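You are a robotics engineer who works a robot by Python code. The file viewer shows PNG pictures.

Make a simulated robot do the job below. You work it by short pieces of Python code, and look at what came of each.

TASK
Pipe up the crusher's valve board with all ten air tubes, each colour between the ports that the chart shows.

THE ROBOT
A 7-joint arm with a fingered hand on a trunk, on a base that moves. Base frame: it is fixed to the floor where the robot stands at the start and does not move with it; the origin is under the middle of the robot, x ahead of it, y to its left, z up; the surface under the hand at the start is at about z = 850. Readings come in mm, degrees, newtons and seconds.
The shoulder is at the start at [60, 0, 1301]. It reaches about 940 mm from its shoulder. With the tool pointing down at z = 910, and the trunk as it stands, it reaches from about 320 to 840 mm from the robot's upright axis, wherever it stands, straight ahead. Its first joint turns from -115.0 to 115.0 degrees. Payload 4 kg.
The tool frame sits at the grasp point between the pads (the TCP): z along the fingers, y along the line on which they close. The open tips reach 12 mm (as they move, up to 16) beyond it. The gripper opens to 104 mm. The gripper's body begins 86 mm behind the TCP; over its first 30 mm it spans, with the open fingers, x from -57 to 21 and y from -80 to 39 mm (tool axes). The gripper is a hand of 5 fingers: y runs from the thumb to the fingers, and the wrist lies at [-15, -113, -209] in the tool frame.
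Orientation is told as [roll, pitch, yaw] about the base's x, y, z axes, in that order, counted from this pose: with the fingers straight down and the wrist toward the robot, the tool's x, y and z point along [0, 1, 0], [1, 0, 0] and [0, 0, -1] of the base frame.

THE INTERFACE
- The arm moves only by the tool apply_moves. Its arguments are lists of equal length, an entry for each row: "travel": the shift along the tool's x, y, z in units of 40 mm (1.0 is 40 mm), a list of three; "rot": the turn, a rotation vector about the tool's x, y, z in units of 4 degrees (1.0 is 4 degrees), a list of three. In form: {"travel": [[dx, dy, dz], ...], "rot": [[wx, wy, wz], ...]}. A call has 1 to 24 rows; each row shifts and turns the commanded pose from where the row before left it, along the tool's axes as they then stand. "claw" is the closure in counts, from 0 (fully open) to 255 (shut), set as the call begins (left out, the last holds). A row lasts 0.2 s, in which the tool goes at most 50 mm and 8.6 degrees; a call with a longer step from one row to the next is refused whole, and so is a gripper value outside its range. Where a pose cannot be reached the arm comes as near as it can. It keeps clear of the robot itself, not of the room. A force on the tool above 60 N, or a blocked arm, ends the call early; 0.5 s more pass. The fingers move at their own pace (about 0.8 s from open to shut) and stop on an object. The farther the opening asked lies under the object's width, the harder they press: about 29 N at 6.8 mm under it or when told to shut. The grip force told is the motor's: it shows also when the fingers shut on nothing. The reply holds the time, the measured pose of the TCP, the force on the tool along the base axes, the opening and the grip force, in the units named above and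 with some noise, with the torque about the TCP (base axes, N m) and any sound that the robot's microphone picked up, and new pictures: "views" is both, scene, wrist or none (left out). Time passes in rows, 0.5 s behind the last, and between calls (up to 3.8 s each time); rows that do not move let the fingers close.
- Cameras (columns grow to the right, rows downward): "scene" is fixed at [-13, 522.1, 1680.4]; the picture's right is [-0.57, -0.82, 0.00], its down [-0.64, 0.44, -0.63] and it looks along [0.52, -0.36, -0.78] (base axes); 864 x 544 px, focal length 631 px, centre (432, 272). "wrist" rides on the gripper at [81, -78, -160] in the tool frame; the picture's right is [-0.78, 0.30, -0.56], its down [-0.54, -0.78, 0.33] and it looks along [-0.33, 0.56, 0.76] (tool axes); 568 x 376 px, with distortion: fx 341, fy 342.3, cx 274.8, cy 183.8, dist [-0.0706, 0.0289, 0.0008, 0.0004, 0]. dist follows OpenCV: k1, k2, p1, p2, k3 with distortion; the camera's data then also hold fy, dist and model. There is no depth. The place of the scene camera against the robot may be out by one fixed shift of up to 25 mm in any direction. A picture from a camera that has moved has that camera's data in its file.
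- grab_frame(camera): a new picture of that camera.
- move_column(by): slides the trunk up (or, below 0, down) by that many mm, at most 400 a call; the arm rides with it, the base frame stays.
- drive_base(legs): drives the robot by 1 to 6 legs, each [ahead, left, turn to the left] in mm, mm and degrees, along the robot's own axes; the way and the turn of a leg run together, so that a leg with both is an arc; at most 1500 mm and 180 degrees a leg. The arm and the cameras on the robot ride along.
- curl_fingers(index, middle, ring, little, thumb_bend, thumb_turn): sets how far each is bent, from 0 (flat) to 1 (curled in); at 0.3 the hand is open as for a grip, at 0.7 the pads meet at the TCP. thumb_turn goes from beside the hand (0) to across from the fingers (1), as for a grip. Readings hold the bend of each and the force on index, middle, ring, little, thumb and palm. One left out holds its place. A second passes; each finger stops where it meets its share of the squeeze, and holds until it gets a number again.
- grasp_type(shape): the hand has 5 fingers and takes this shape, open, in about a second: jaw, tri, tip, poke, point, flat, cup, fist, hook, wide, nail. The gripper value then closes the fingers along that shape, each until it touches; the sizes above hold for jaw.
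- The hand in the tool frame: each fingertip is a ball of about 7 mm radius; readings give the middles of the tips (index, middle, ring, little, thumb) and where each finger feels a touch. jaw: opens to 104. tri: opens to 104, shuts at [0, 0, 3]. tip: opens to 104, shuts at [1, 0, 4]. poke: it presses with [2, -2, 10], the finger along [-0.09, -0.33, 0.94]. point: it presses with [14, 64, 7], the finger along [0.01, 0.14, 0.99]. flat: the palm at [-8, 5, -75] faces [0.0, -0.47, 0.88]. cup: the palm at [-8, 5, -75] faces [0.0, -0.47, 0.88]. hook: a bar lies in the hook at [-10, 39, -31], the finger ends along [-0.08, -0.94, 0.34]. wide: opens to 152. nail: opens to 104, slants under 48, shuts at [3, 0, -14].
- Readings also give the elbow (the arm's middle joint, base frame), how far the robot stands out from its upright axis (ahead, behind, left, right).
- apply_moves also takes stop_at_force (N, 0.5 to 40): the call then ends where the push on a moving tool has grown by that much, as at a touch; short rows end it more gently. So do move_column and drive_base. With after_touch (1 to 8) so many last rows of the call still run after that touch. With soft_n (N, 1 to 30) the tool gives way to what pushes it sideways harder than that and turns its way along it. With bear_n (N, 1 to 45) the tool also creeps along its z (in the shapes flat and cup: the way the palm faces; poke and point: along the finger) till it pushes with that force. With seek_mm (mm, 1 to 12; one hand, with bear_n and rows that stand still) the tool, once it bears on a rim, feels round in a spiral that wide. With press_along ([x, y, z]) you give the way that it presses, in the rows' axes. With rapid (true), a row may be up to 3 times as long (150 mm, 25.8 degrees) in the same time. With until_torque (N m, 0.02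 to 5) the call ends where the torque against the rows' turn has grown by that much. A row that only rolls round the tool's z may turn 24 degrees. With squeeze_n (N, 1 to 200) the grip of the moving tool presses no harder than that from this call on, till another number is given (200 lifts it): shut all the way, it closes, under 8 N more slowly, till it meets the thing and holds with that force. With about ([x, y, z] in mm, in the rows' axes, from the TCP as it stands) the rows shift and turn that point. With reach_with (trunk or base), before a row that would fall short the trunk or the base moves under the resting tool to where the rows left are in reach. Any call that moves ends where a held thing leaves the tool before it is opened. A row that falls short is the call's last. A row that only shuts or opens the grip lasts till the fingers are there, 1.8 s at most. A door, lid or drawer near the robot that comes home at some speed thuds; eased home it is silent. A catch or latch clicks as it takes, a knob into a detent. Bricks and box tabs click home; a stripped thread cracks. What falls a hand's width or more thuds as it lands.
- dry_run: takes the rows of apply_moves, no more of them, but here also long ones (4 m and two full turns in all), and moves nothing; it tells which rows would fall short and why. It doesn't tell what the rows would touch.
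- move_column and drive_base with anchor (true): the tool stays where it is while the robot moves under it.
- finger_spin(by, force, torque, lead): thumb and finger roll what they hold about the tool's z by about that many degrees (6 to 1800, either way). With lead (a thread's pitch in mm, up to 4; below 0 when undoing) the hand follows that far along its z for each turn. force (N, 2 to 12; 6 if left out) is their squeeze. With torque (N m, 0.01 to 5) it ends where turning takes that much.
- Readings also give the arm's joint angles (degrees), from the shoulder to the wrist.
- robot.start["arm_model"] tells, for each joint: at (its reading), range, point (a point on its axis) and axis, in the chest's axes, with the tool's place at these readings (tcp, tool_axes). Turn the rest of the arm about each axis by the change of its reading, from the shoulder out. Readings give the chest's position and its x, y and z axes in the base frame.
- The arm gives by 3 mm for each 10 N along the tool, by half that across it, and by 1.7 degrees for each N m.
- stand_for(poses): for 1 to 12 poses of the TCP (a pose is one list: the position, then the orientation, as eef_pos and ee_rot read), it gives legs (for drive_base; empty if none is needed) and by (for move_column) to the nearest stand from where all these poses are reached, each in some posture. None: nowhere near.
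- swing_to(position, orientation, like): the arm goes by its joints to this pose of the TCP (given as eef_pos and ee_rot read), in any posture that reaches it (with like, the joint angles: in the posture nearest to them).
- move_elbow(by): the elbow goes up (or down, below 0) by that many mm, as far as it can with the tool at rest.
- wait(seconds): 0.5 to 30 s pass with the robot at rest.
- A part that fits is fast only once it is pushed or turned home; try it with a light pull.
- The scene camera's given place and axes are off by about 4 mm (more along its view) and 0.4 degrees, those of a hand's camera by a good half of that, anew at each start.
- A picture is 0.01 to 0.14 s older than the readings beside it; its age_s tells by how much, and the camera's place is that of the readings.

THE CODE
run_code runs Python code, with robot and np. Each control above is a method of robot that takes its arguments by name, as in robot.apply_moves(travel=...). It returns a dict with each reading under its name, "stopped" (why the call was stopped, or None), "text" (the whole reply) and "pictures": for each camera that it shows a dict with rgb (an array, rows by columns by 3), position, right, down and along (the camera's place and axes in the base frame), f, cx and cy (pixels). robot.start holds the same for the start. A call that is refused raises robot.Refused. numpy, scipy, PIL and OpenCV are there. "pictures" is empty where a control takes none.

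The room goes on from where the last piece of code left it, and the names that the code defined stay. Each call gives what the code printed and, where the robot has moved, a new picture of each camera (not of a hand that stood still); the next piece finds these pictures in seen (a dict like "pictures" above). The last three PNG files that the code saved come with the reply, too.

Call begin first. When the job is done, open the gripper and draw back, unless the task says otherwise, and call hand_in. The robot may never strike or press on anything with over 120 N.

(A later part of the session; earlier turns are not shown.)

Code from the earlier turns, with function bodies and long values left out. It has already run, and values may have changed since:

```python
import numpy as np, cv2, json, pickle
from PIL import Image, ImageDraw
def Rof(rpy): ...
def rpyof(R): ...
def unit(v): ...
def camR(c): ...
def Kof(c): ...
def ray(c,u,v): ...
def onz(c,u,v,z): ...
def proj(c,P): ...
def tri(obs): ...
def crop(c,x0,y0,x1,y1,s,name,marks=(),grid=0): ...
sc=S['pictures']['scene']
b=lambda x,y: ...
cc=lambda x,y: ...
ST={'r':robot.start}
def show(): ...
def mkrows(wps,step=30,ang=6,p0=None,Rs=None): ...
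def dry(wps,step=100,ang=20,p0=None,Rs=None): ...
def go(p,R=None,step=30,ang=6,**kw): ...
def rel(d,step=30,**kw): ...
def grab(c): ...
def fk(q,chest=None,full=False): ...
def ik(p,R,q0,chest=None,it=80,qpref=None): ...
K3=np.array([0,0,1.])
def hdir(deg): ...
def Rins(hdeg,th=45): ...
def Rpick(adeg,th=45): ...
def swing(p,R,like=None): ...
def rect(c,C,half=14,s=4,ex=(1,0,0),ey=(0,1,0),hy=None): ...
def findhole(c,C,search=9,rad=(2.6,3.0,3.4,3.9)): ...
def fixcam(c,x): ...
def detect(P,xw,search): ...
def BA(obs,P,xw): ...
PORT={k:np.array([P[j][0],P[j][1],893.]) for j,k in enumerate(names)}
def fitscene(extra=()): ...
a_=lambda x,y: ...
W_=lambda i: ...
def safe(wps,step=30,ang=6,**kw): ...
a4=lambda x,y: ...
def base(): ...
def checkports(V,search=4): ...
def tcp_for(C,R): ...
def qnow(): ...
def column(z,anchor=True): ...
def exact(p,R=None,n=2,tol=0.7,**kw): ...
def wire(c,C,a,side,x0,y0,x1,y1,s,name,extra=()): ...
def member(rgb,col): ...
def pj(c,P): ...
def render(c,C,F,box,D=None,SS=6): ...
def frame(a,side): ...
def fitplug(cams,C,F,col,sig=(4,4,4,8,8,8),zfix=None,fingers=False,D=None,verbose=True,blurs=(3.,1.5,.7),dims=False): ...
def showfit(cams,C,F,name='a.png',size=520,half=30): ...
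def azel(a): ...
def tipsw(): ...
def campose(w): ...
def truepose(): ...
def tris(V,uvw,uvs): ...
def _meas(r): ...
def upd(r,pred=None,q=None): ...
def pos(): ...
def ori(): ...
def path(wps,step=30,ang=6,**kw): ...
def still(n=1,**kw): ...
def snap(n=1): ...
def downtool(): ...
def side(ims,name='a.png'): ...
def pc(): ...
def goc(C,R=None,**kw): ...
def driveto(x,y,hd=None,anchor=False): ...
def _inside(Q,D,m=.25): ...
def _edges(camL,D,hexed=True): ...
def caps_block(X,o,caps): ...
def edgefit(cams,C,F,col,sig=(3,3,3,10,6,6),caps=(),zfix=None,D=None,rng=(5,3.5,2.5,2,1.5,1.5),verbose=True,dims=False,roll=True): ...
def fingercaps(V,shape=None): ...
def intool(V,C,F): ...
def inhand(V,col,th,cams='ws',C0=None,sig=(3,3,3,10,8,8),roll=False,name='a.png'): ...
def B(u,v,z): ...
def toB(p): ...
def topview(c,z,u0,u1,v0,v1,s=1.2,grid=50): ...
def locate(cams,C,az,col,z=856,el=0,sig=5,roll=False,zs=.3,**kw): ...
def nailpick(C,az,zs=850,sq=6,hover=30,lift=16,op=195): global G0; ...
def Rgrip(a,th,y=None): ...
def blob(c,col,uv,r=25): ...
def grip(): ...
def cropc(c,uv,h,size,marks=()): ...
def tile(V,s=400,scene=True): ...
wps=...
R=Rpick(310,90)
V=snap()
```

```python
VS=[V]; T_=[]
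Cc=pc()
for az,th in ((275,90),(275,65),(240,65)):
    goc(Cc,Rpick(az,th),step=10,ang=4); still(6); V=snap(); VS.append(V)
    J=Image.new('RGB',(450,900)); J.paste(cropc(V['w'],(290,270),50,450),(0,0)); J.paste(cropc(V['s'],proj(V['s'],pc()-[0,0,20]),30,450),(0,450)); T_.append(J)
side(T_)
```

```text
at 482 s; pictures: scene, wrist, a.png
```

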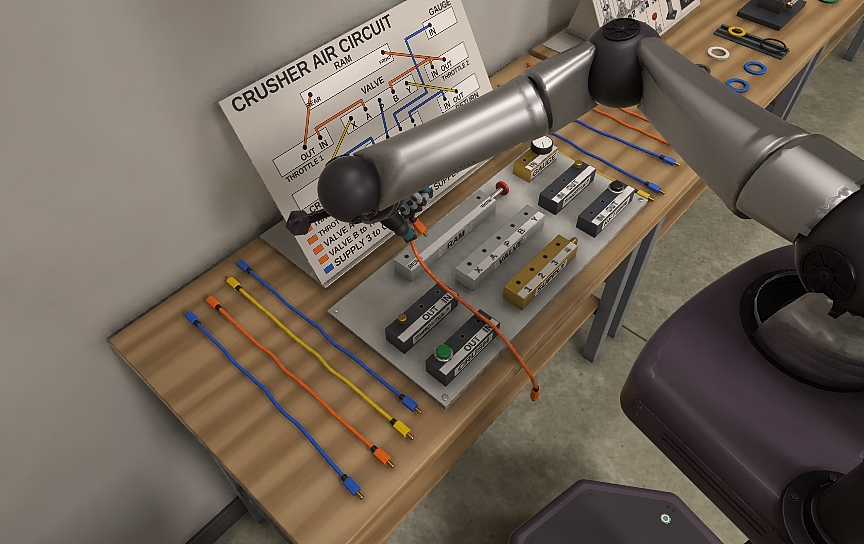

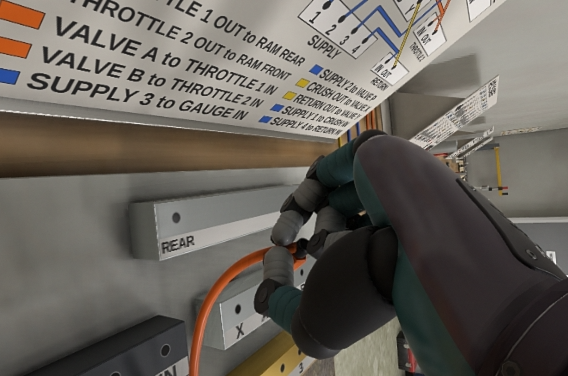

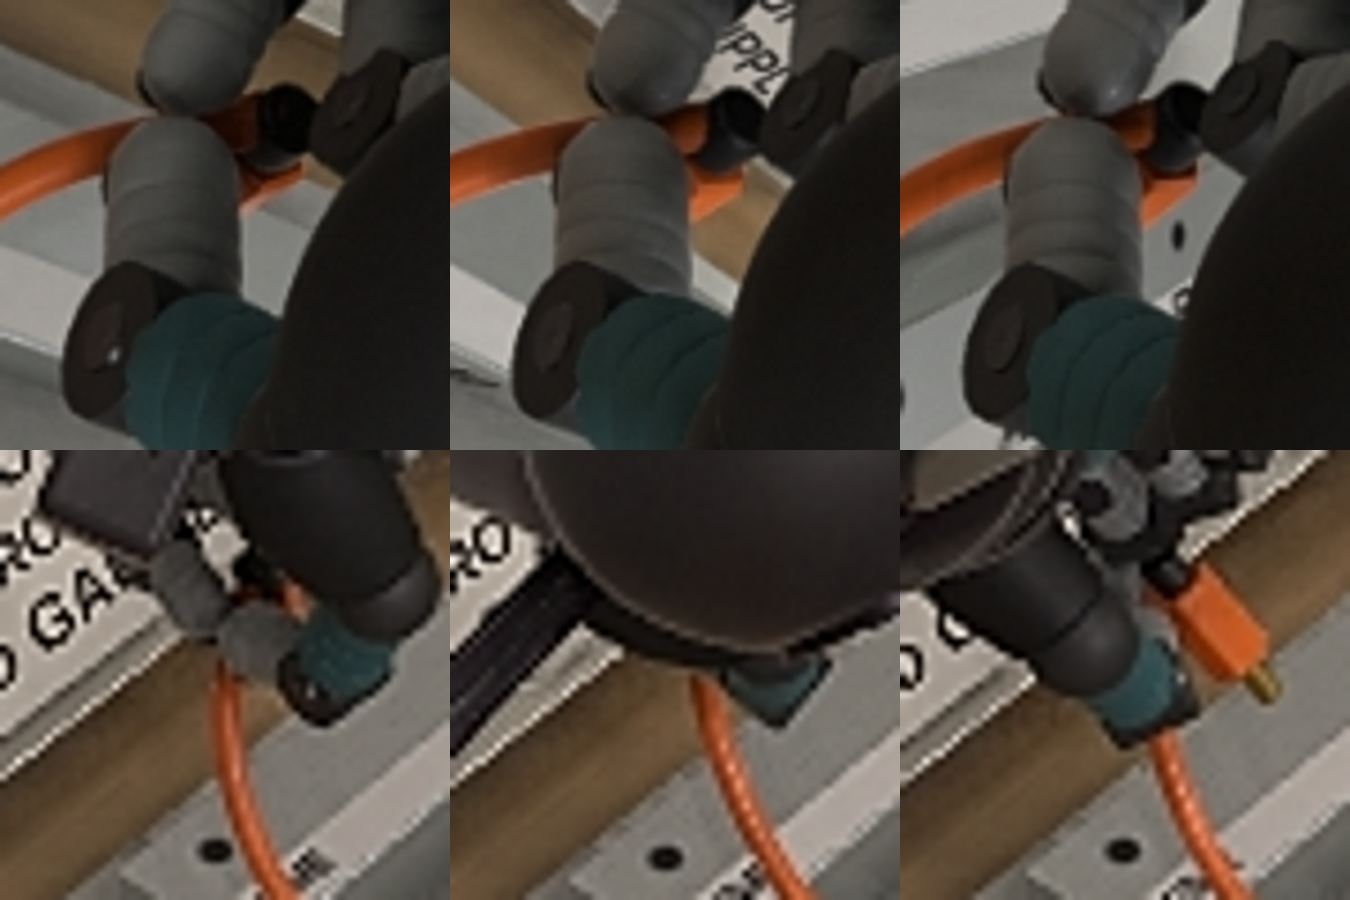

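```python
VS=[]; T_=[]
for az,th in ((250,115),(285,115),(225,115)):
    goc(Cc,Rpick(az,th),step=10,ang=4); still(6); V=snap(); VS.append(V)
    J=Image.new('RGB',(450,900)); J.paste(cropc(V['w'],(290,270),50,450),(0,0)); J.paste(cropc(V['s'],proj(V['s'],pc()-[0,0,20]),30,450),(0,450)); T_.append(J)
side(T_); show()
```

```text
t 498.3 p [548.6, 166.2, 971.5] rpy [25.3, -0.6, -45.1] F [0.7, -0.2, 0.5] T [0.0, 0.0, 0.0] w 0.1 gf 5.0 ff [0.0, 0.0, 0.1, 0.0, 0.0, 0.0] q [34.4, 108.2, 79.0, 111.2, 25.0, -91.7, -46.0]
at 498 s; pictures: scene, wrist, a.png
```

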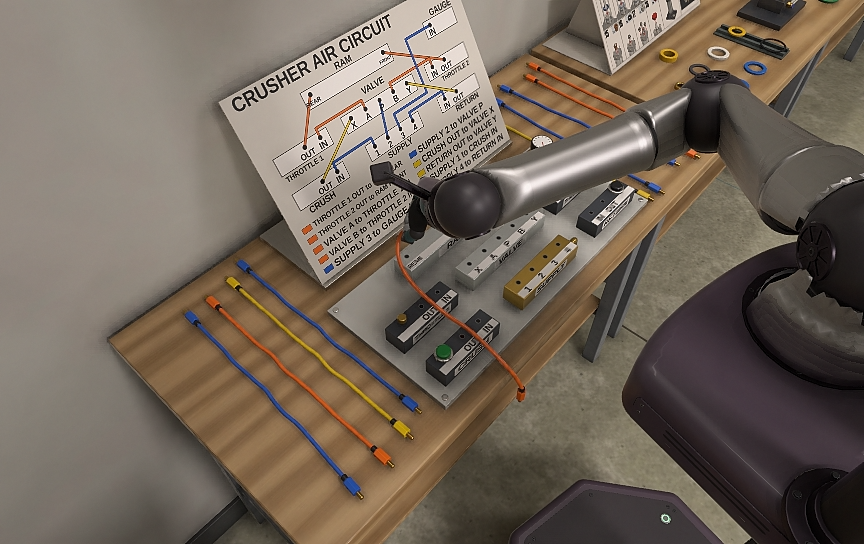

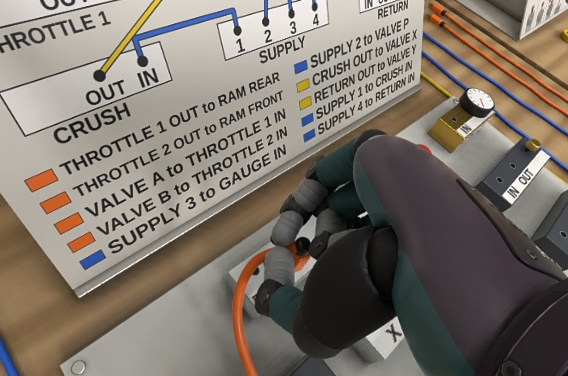

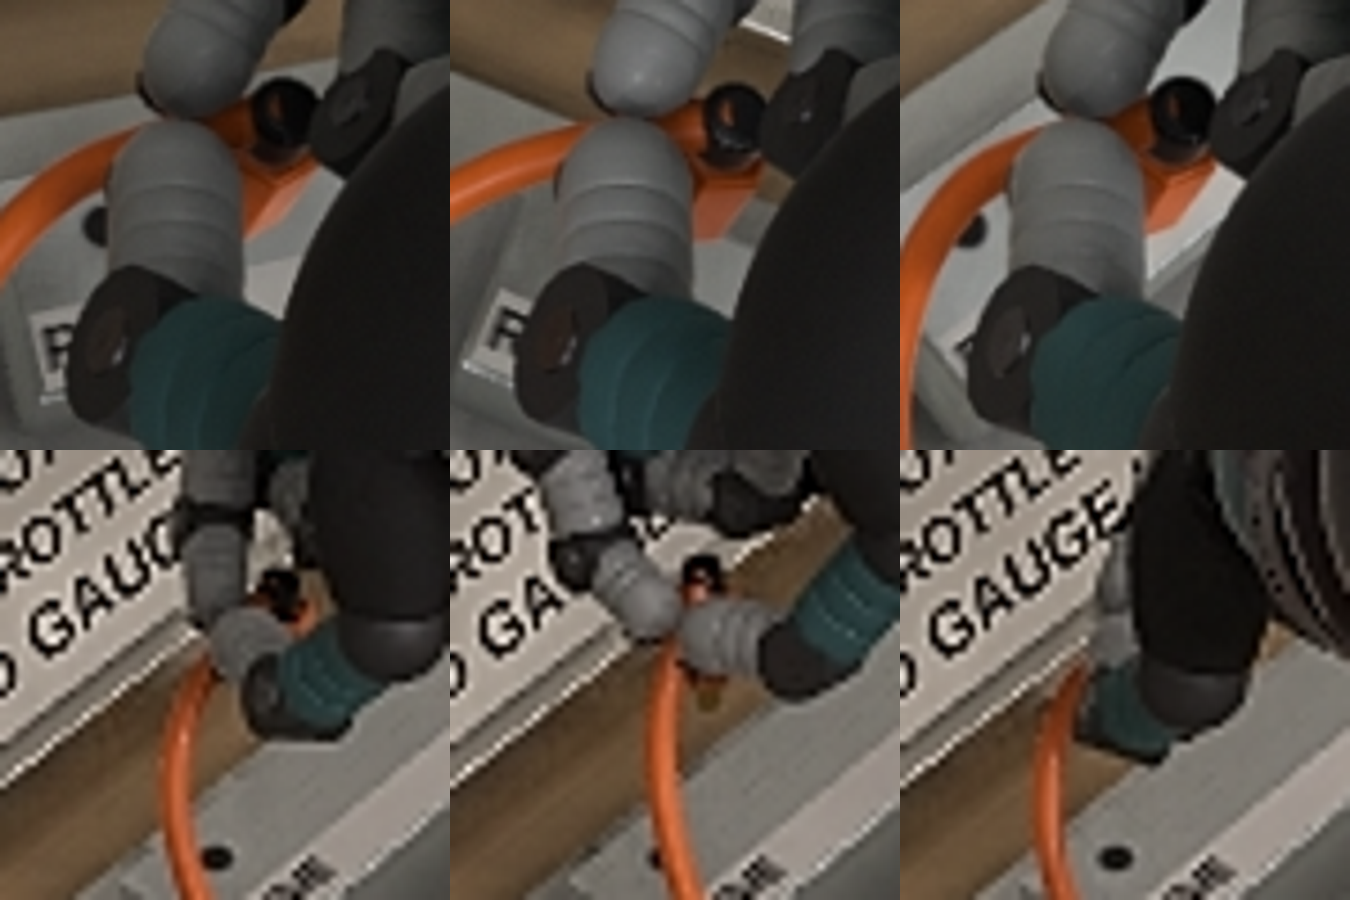

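```python
goc(Cc,Rpick(288,118),step=10,ang=4); still(10); V=snap()
u,v=proj(V['s'],pc()-[0,0,15])
side([crop(V['w'],270,220,330,290,10,None,grid=5),crop(V['s'],int(u)-16,int(v)-18,int(u)+16,int(v)+17,20,None,grid=2)])
```

```text
at 506 s; pictures: scene, wrist, a.png
```

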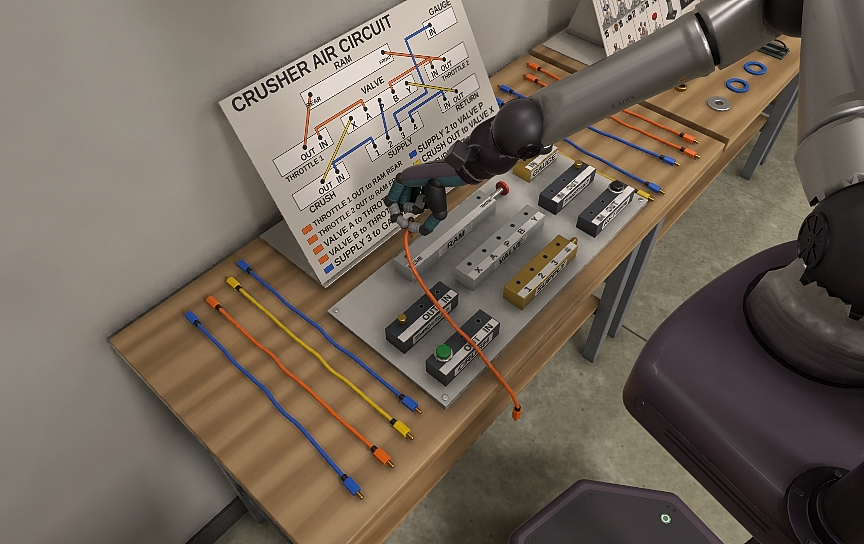

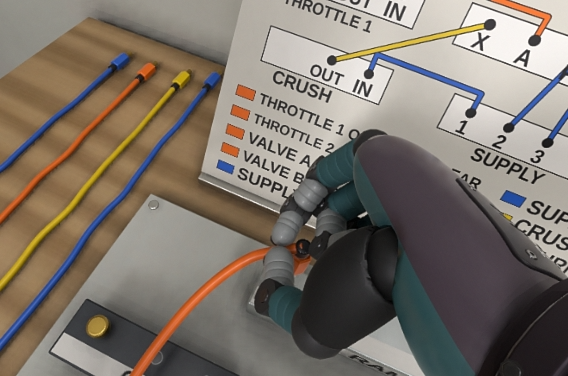

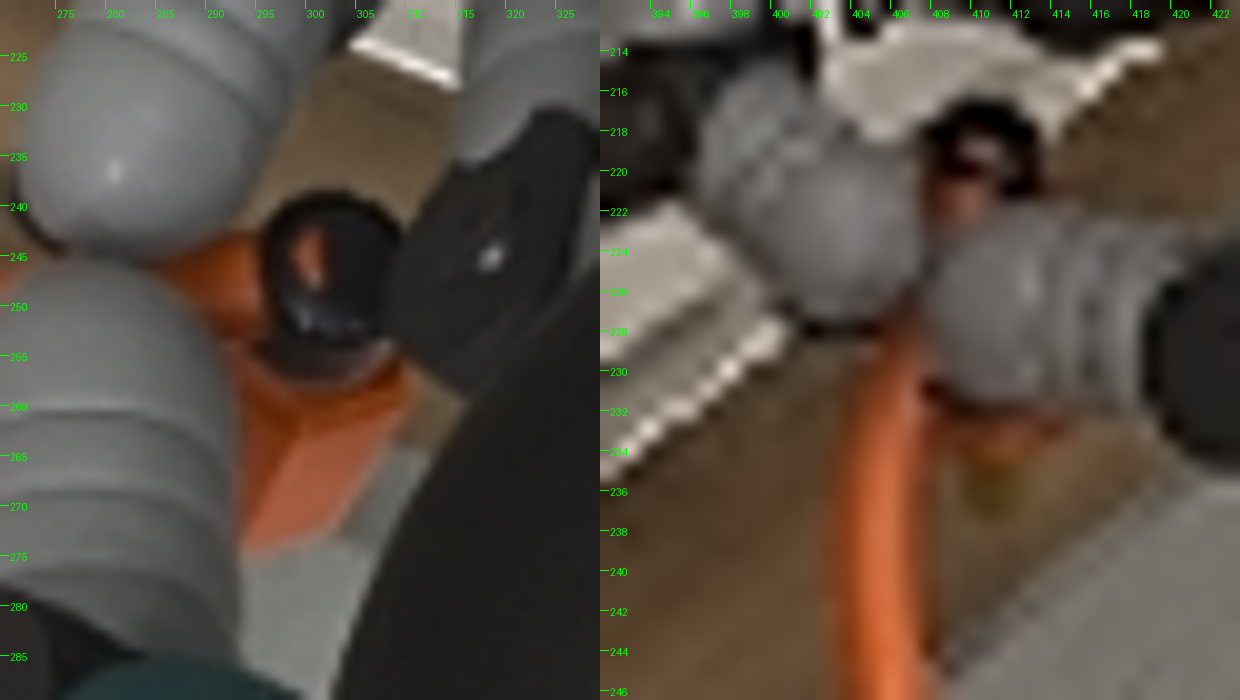

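```python
J,e=tri([(V['w'],302.5,246),(V['s'],410.5,219.2)]); print(J,toB(J),e,V['R'].T@(J-V['p']))
print('pin tip if plumb',proj(V['s'],J-[0,0,39.5]))
F0=frame(-K3,V['R'][:,1])
showfit([V['w'],V['s']],J-[0,0,18.5],F0)
```

```text
[555.44 153.63 983.29] [-128.54   76.12  983.29] [array([-0.1,  0.7]), array([-0.2, -0.2])] [ -7.51   3.74 -18.43]
pin tip if plumb [411.06 236.72]
at 506 s; pictures: a.png
```

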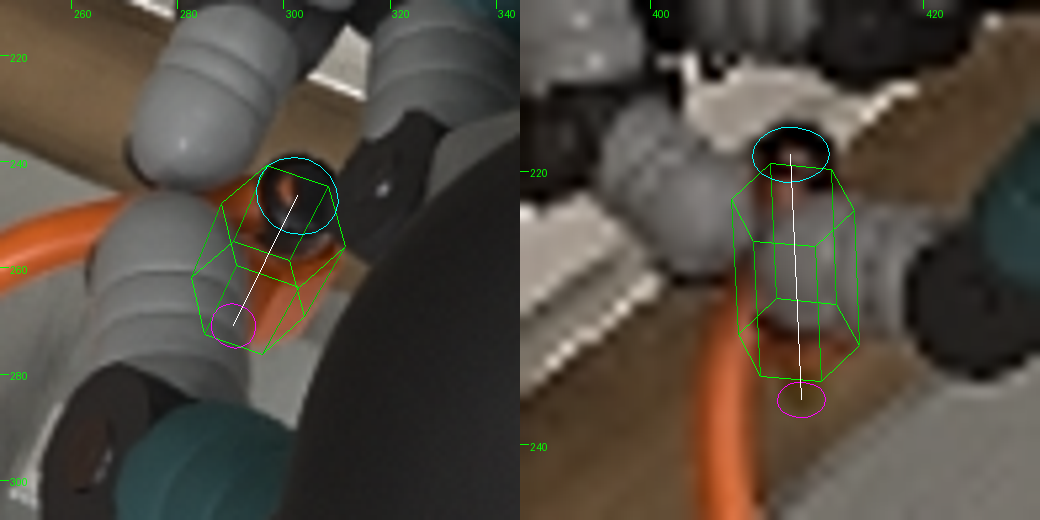

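```python
Jt=V['R'].T@(J-V['p']); G0=Jt.copy(); R=ori()
Pt=PORT['RAM_R']
goc(Pt+[0,0,60],R,step=8); goc(Pt+[0,0,45],R,step=4); still(8); V=snap()
def look2(V,C,name='a.png',marks=()):
    side([cropc(V['w'],proj(V['w'],C),40,560,marks=[proj(V['w'],m) for m in marks]),cropc(V['s'],proj(V['s'],C),20,560,marks=[proj(V['s'],m) for m in marks])],name)
look2(V,Pt+[0,0,20],marks=[Pt,pc()])
```

```text
at 512 s; pictures: scene, wrist, a.png
```

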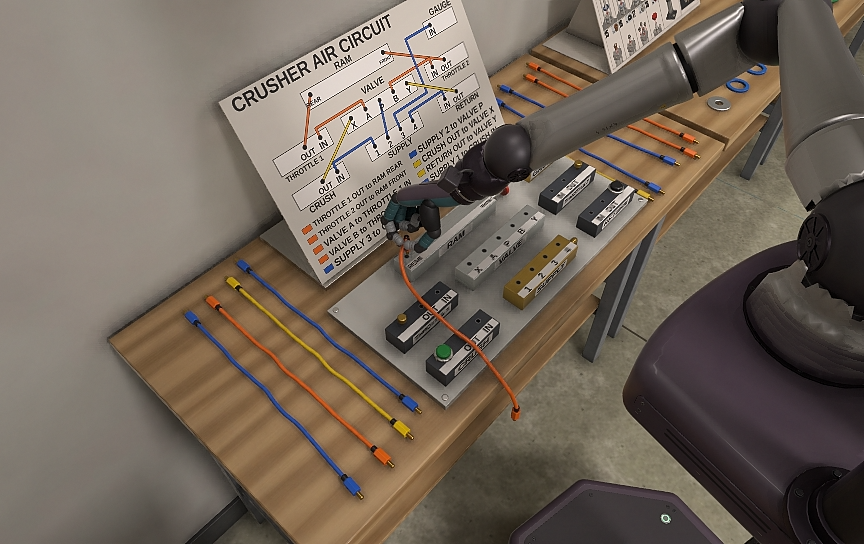

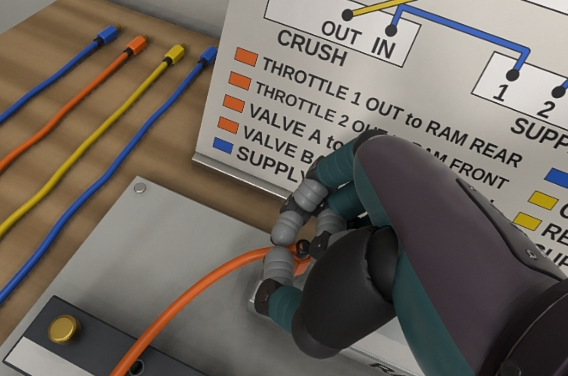

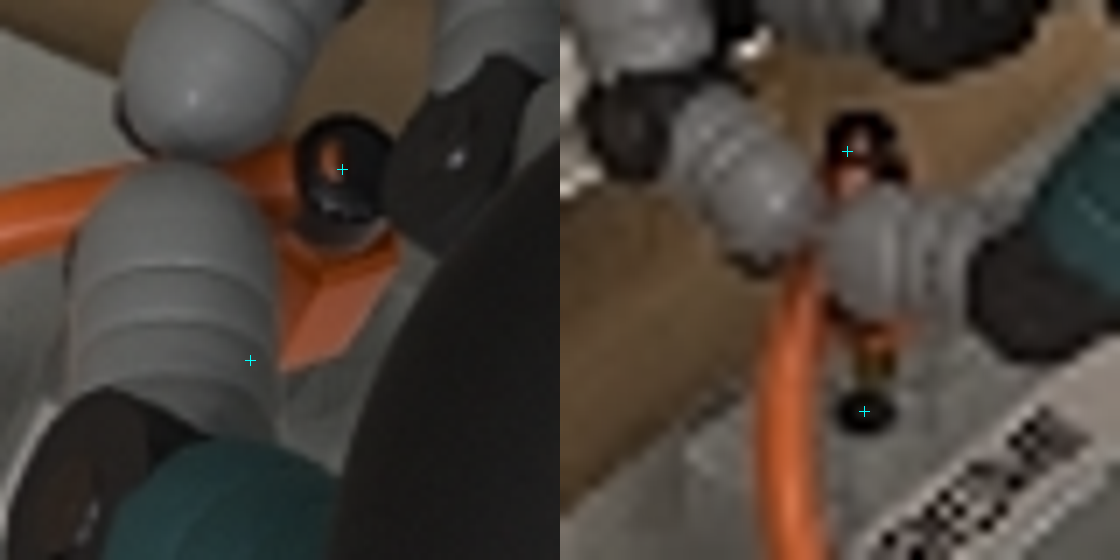

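```python
rt=np.array(sc['right']); fw=unit([sc['along'][0],sc['along'][1],0])
rel(-1.3*rt-1.5*fw); still(4)
T_=[]
for i in range(4):
    r=rel([0,0,-3.5],step=1.2); r=still(3); V=snap(); print(pc()-Pt,r.get('mean force'),r['finger forces'])
    J=Image.new('RGB',(400,800)); J.paste(cropc(V['w'],(295,262),35,400),(0,0)); J.paste(cropc(V['s'],proj(V['s'],Pt+[0,0,20]),18,400,marks=[proj(V['s'],Pt)]),(0,400)); T_.append(J)
side(T_)
```

```text
[-0.46  1.85 41.32] [0.17, -0.29, 0.1] [0.0, 0.1, 0.0, 0.1, 0.1, 0.0]
[-0.73  1.93 37.79] [0.47, -0.1, -0.03] [0.1, 0.0, 0.0, 0.1, 0.1, 0.0]
[-1.08  1.81 34.3 ] [0.14, 0.07, 1.09] [0.1, 0.0, 0.0, 0.1, 0.1, 0.1]
[-1.18  1.62 31.04] [-0.31, -0.06, 2.27] [0.0, 0.0, 0.0, 0.0, 0.0, 0.1]
at 522 s; pictures: scene, wrist, a.png
```

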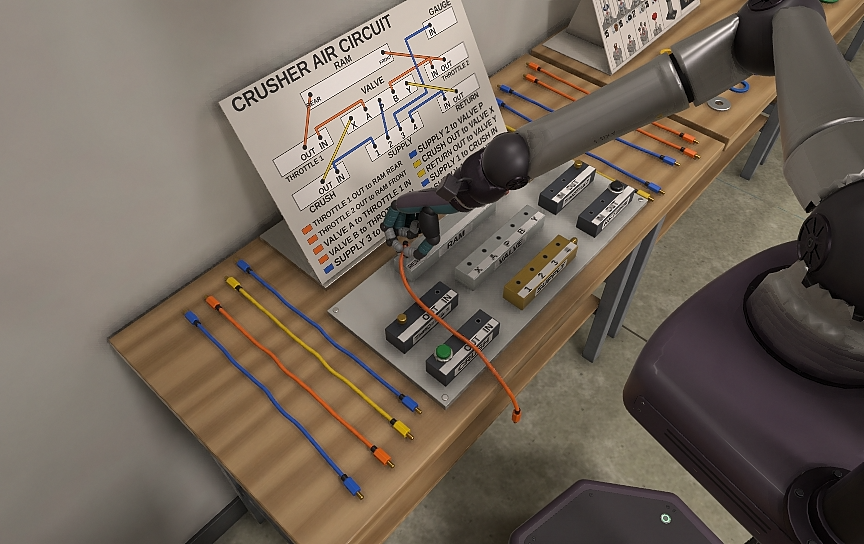

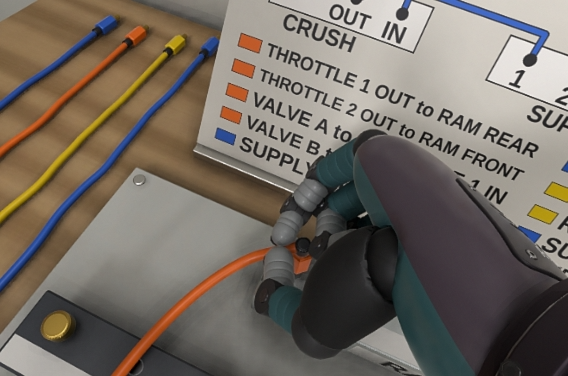

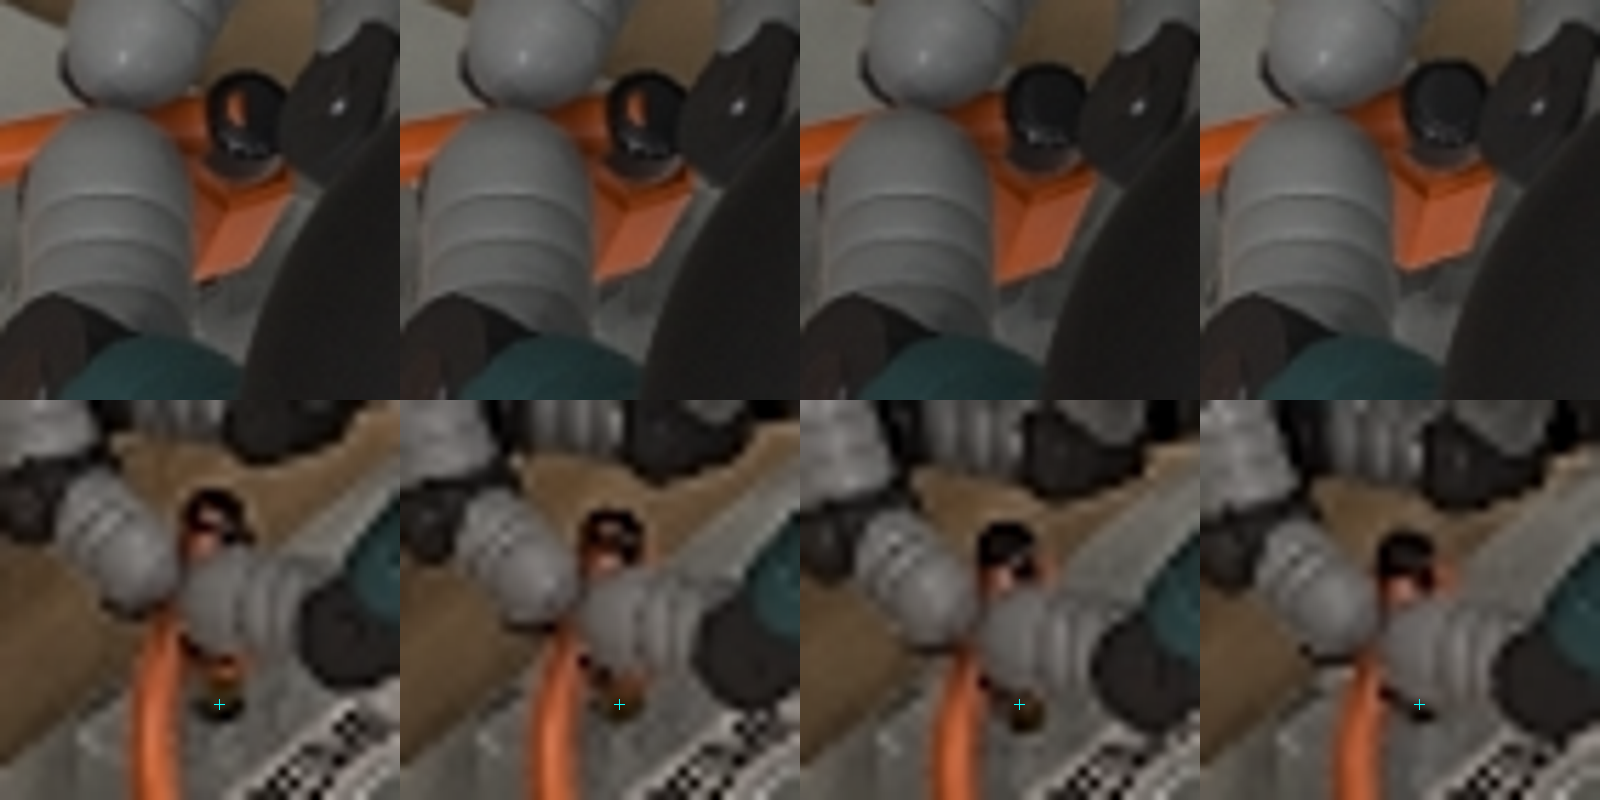

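```python
rel([0,0,11],step=3); rel(2.4*fw-0.6*rt); still(6)
T_=[]
for i in range(4):
    r=rel([0,0,-3.2],step=1.2); r=still(3); V=snap(); print(pc()-Pt,r.get('mean force'),r['finger forces'])
    J=Image.new('RGB',(400,800)); J.paste(cropc(V['w'],(295,262),35,400),(0,0)); J.paste(cropc(V['s'],proj(V['s'],Pt+[0,0,20]),18,400,marks=[proj(V['s'],Pt)]),(0,400)); T_.append(J)
side(T_)
```

```text
[ 0.6   0.56 38.61] [-0.22, -0.04, 0.28] [0.0, 0.1, 0.1, 0.0, 0.0, 0.1]
[ 0.77  0.64 35.69] [-0.2, -0.33, 0.93] [0.1, 0.0, 0.0, 0.0, 0.1, 0.1]
[ 1.03  0.61 33.09] [-0.23, 0.02, 2.68] [0.0, 0.0, 0.0, 0.1, 0.0, 0.1]
[ 1.03  0.62 30.17] [-0.15, 0.19, 3.25] [0.0, 0.0, 0.1, 0.1, 0.0, 0.1]
at 535 s; pictures: scene, wrist, a.png
```

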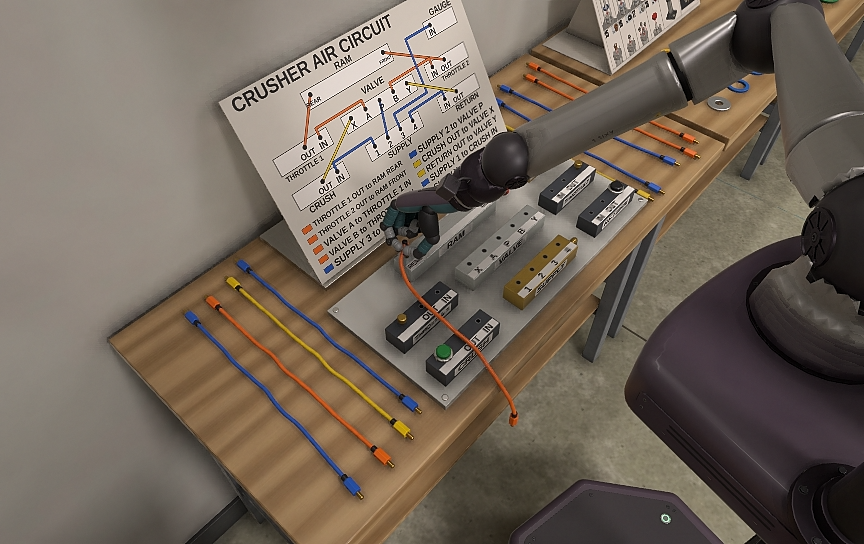

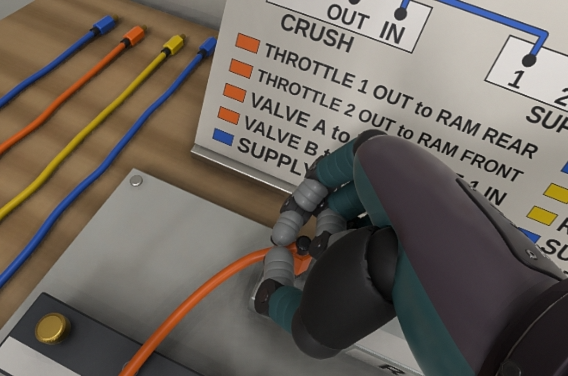

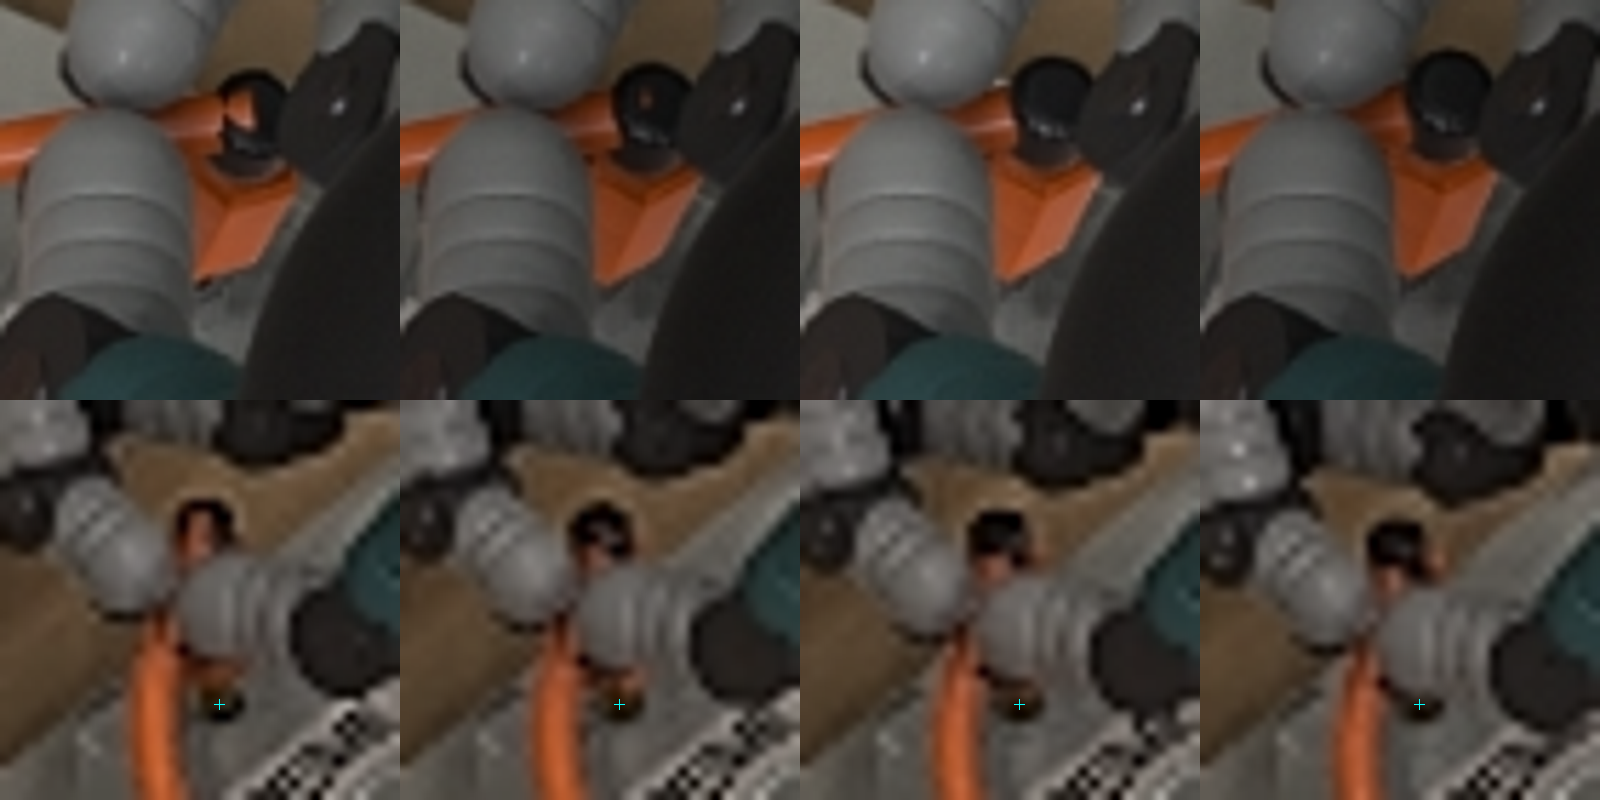

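```python
T_=[]
for i in range(4):
    r=rel([0,0,-2.2],step=1.1); r=still(3); V=snap(); print(pc()-Pt,r.get('mean force'),r['finger forces'],np.round(tipsw()[[0,4,1,2,3],2]))
    J=Image.new('RGB',(400,800)); J.paste(cropc(V['w'],(295,262),35,400),(0,0)); J.paste(cropc(V['s'],proj(V['s'],Pt+[0,0,20]),18,400,marks=[proj(V['s'],Pt),proj(V['s'],Pt+[0,0,28.7])]),(0,400)); T_.append(J)
    if r['mean force'][2]>12: break
side(T_)
```

```text
[ 1.08  0.72 28.25] [0.03, 0.2, 4.28] [0.1, 0.0, 0.0, 0.0, 0.1, 0.1] [923. 921. 955. 953. 952.]
[ 1.02  0.68 26.3 ] [0.13, 0.14, 4.7] [0.2, 0.1, 0.0, 0.1, 0.1, 0.0] [921. 921. 953. 951. 950.]
[ 1.07  0.75 24.53] [-0.28, 0.64, 5.79] [0.8, 0.0, 0.0, 0.0, 0.0, 0.0] [919. 919. 951. 949. 948.]
[ 1.2   0.73 22.78] [-0.42, 0.61, 7.22] [1.2, 0.1, 0.0, 0.0, 0.0, 0.0] [918. 918. 949. 948. 946.]
at 544 s; pictures: scene, wrist, a.png
```

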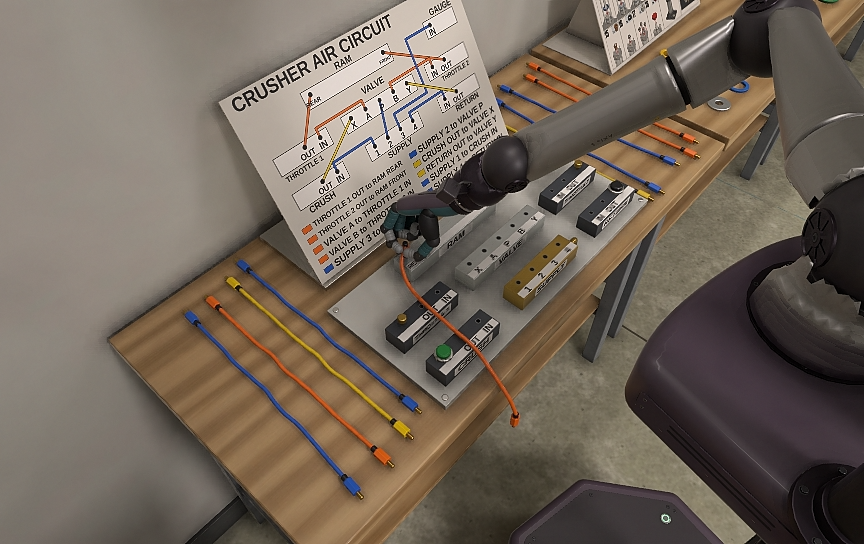

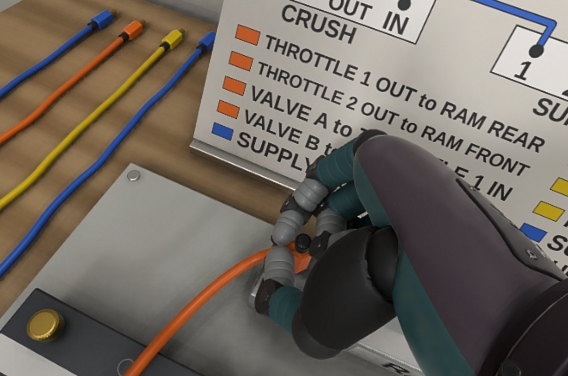

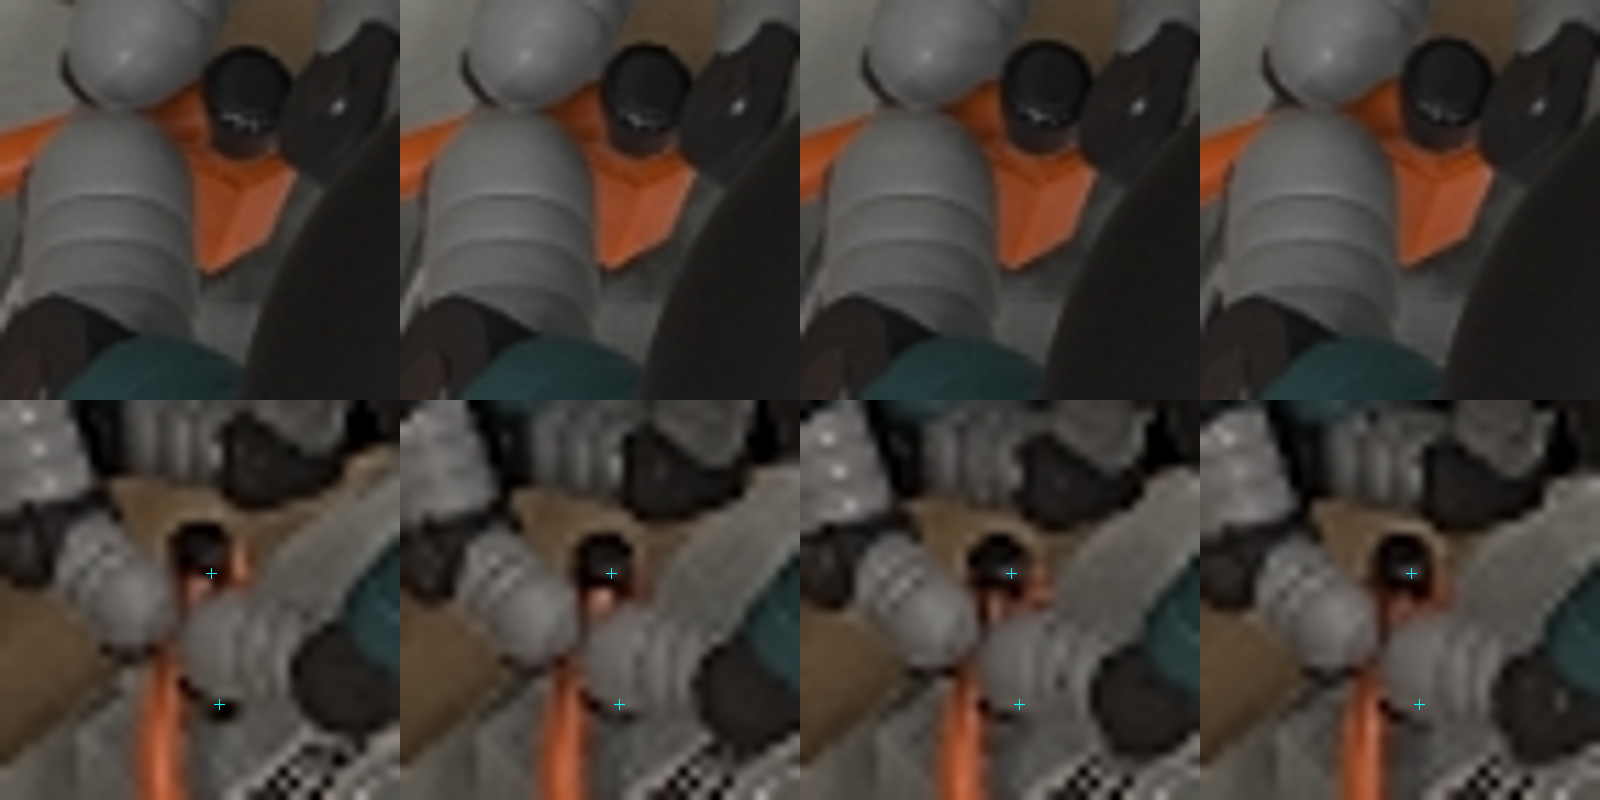

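```python
T_=[]
for i in range(4):
    r=rel([0,0,-2.0],step=1.0); r=still(3); V=snap(); print(pc()-Pt,r.get('mean force'),r['finger forces'],np.round(tipsw()[[0,4,1,2,3],2]),r.get('touch'))
    J=Image.new('RGB',(400,800)); J.paste(cropc(V['w'],(295,262),35,400),(0,0)); J.paste(cropc(V['s'],proj(V['s'],Pt+[0,0,20]),18,400,marks=[proj(V['s'],Pt),proj(V['s'],Pt+[0,0,28.7])]),(0,400)); T_.append(J)
    if r['mean force'][2]>13: break
side(T_)
```

```text
[ 1.17  0.65 21.34] [0.03, 0.32, 8.09] [1.0, 0.1, 0.0, 0.0, 0.0, 0.0] [916. 916. 948. 946. 945.] [[-1.3, 5.2, -16.9], None, None, None, None]
[ 1.2   0.92 19.9 ] [-0.73, -0.05, 9.32] [0.9, 0.0, 0.1, 0.0, 0.2, 0.0] [915. 915. 946. 945. 944.] [[-1.3, 5.6, -17.1], None, None, None, None]
[ 1.34  0.95 18.45] [-0.19, 0.13, 11.25] [0.7, 0.0, 0.0, 0.0, 0.4, 0.0] [913. 913. 945. 943. 942.] [[-0.5, 4.5, -17.2], None, None, None, [-1.8, -4.1, -18.1]]
[ 1.47  1.19 17.04] [-0.1, 0.11, 13.15] [0.8, 0.0, 0.1, 0.0, 0.5, 0.0] [912. 912. 944. 942. 941.] [[-0.8, 4.6, -17.2], None, None, None, [-2.2, -3.7, -17.8]]
at 552 s; pictures: scene, wrist, a.png
```

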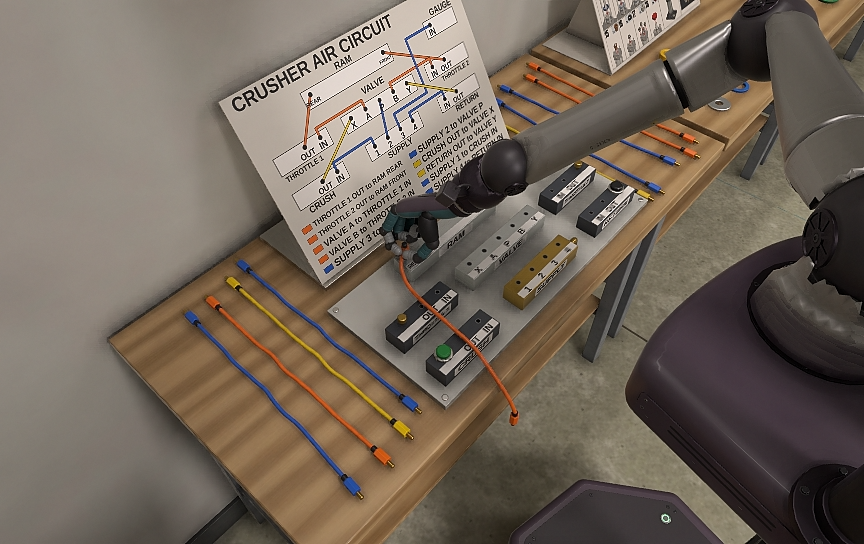

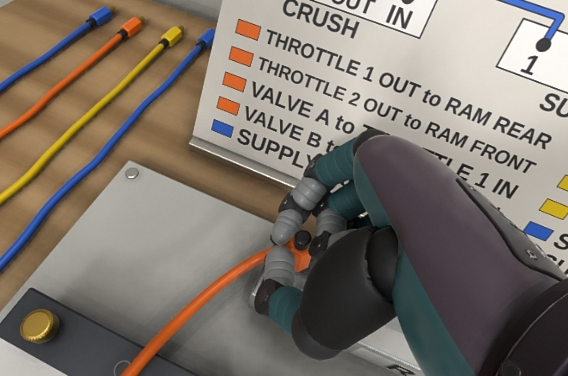

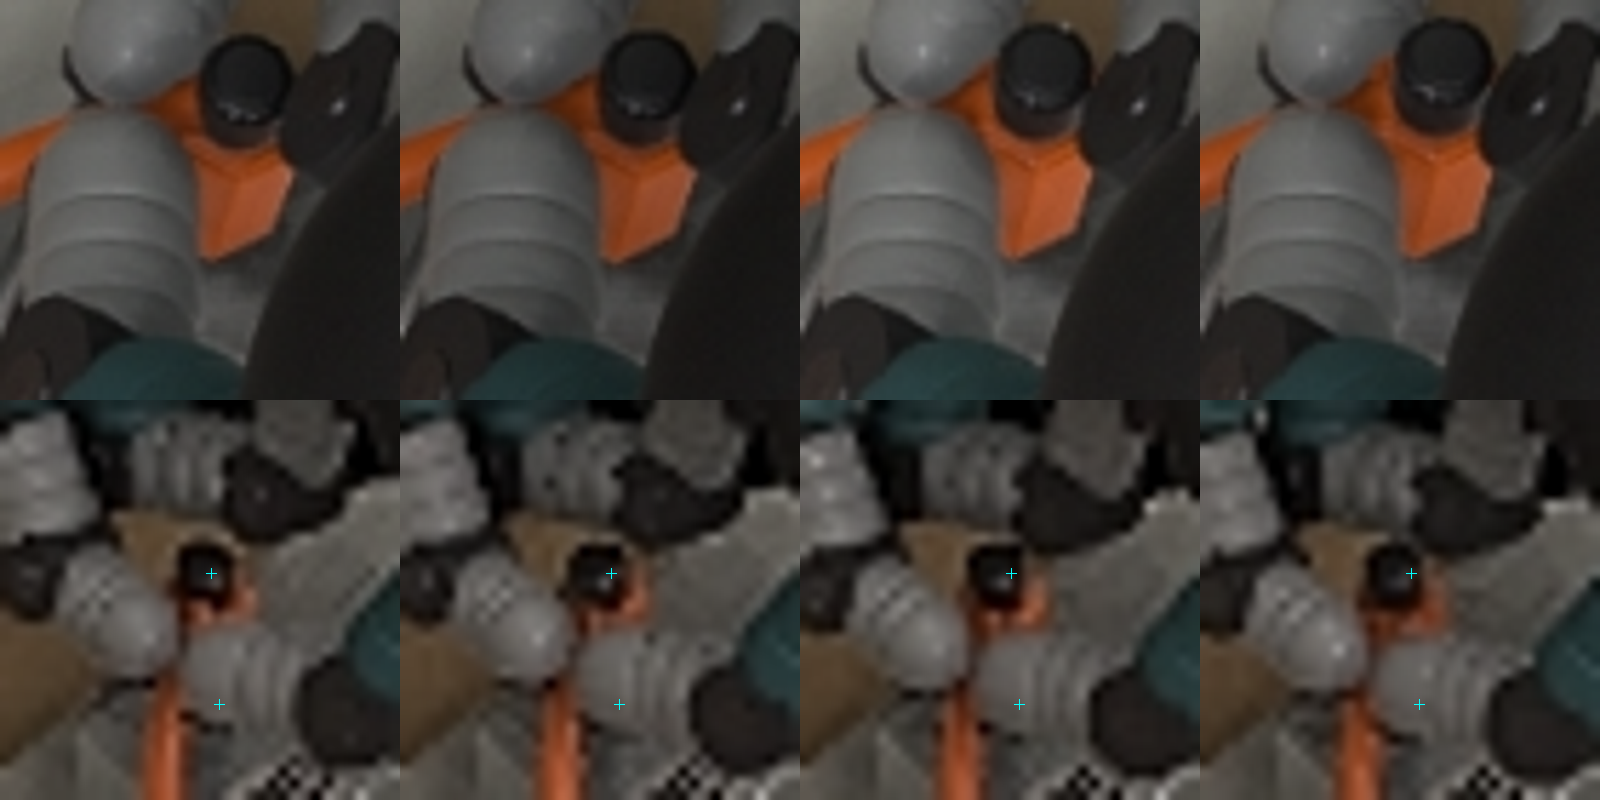

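```python
print(ST['r']['text'])
for i in range(7):
    r=rel([0,0,2.5],step=1.5); r=still(3); print(pc()-Pt,r.get('mean force'))
    if r['mean force'][2]<-1.5: break
V=snap(); look2(V,Pt+[0,0,20],marks=[Pt,Pt+[0,0,28.7]])
```

```text
clock: 551.5
eef_pos: [558.5, 173.4, 899.2]
ee_rot: [28.1, -0.1, 17.8]
contact_force: [0.4, 0.0, 13.3]
mean force: [-0.01, -0.17, 13.4]
wrist_torque: [-0.16, -0.04, 0.0]
gripper_width: 2.4
gripper_force: 4.4
shape: nail
bend: [0.76, 0.99, 1.0, 1.0, 0.5, 1.0]
finger forces: [0.8, 0.0, 0.0, 0.0, 0.5, 0.0]
fingertips: [[4.1, 7.3, -14.3], [-8.6, -3.1, -57.0], [-24.7, -5.0, -63.7], [-37.1, -6.1, -68.9], [1.8, -9.1, -15.5]]
touch: [[0.3, 4.0, -17.1], -, -, -, [-1.9, -3.9, -17.7]]
joint angles: [41.1, 93.9, 56.3, 93.6, 60.0, -12.6, -111.4]
elbow: [323.6, -210.1, 1268.7]
joints allow a turn about the tool's z of: [220.0, -150.0]
trunk travel left (down, up): [-873.0, 117.0]
robot x, y, heading: [-0.9, 9.6, 0.9]
stands out: [622.0, 276.0, 276.0, 313.0]
chest position: [-3.0, 14.4, 1292.1]
chest axes: [[0.9999, 0.0117, -0.0007], [-0.0117, 0.9999, 0.0002], [0.0007, -0.0002, 1.0]]
[ 1.62  1.23 19.59] [-0.73, 0.07, 10.0]
[ 1.5   1.21 21.86] [0.71, -0.56, 7.48]
[ 1.2   1.17 23.8 ] [0.14, -0.08, 4.92]
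[ 0.98  1.11 25.57] [0.12, -0.43, 2.44]
[ 1.05  1.07 27.56] [-0.44, -0.59, 0.17]
[ 1.13  0.97 29.61] [-0.19, 0.31, -0.12]
[ 1.13  0.96 31.76] [0.14, -0.16, -0.45]
at 564 s; pictures: scene, wrist, a.png
```

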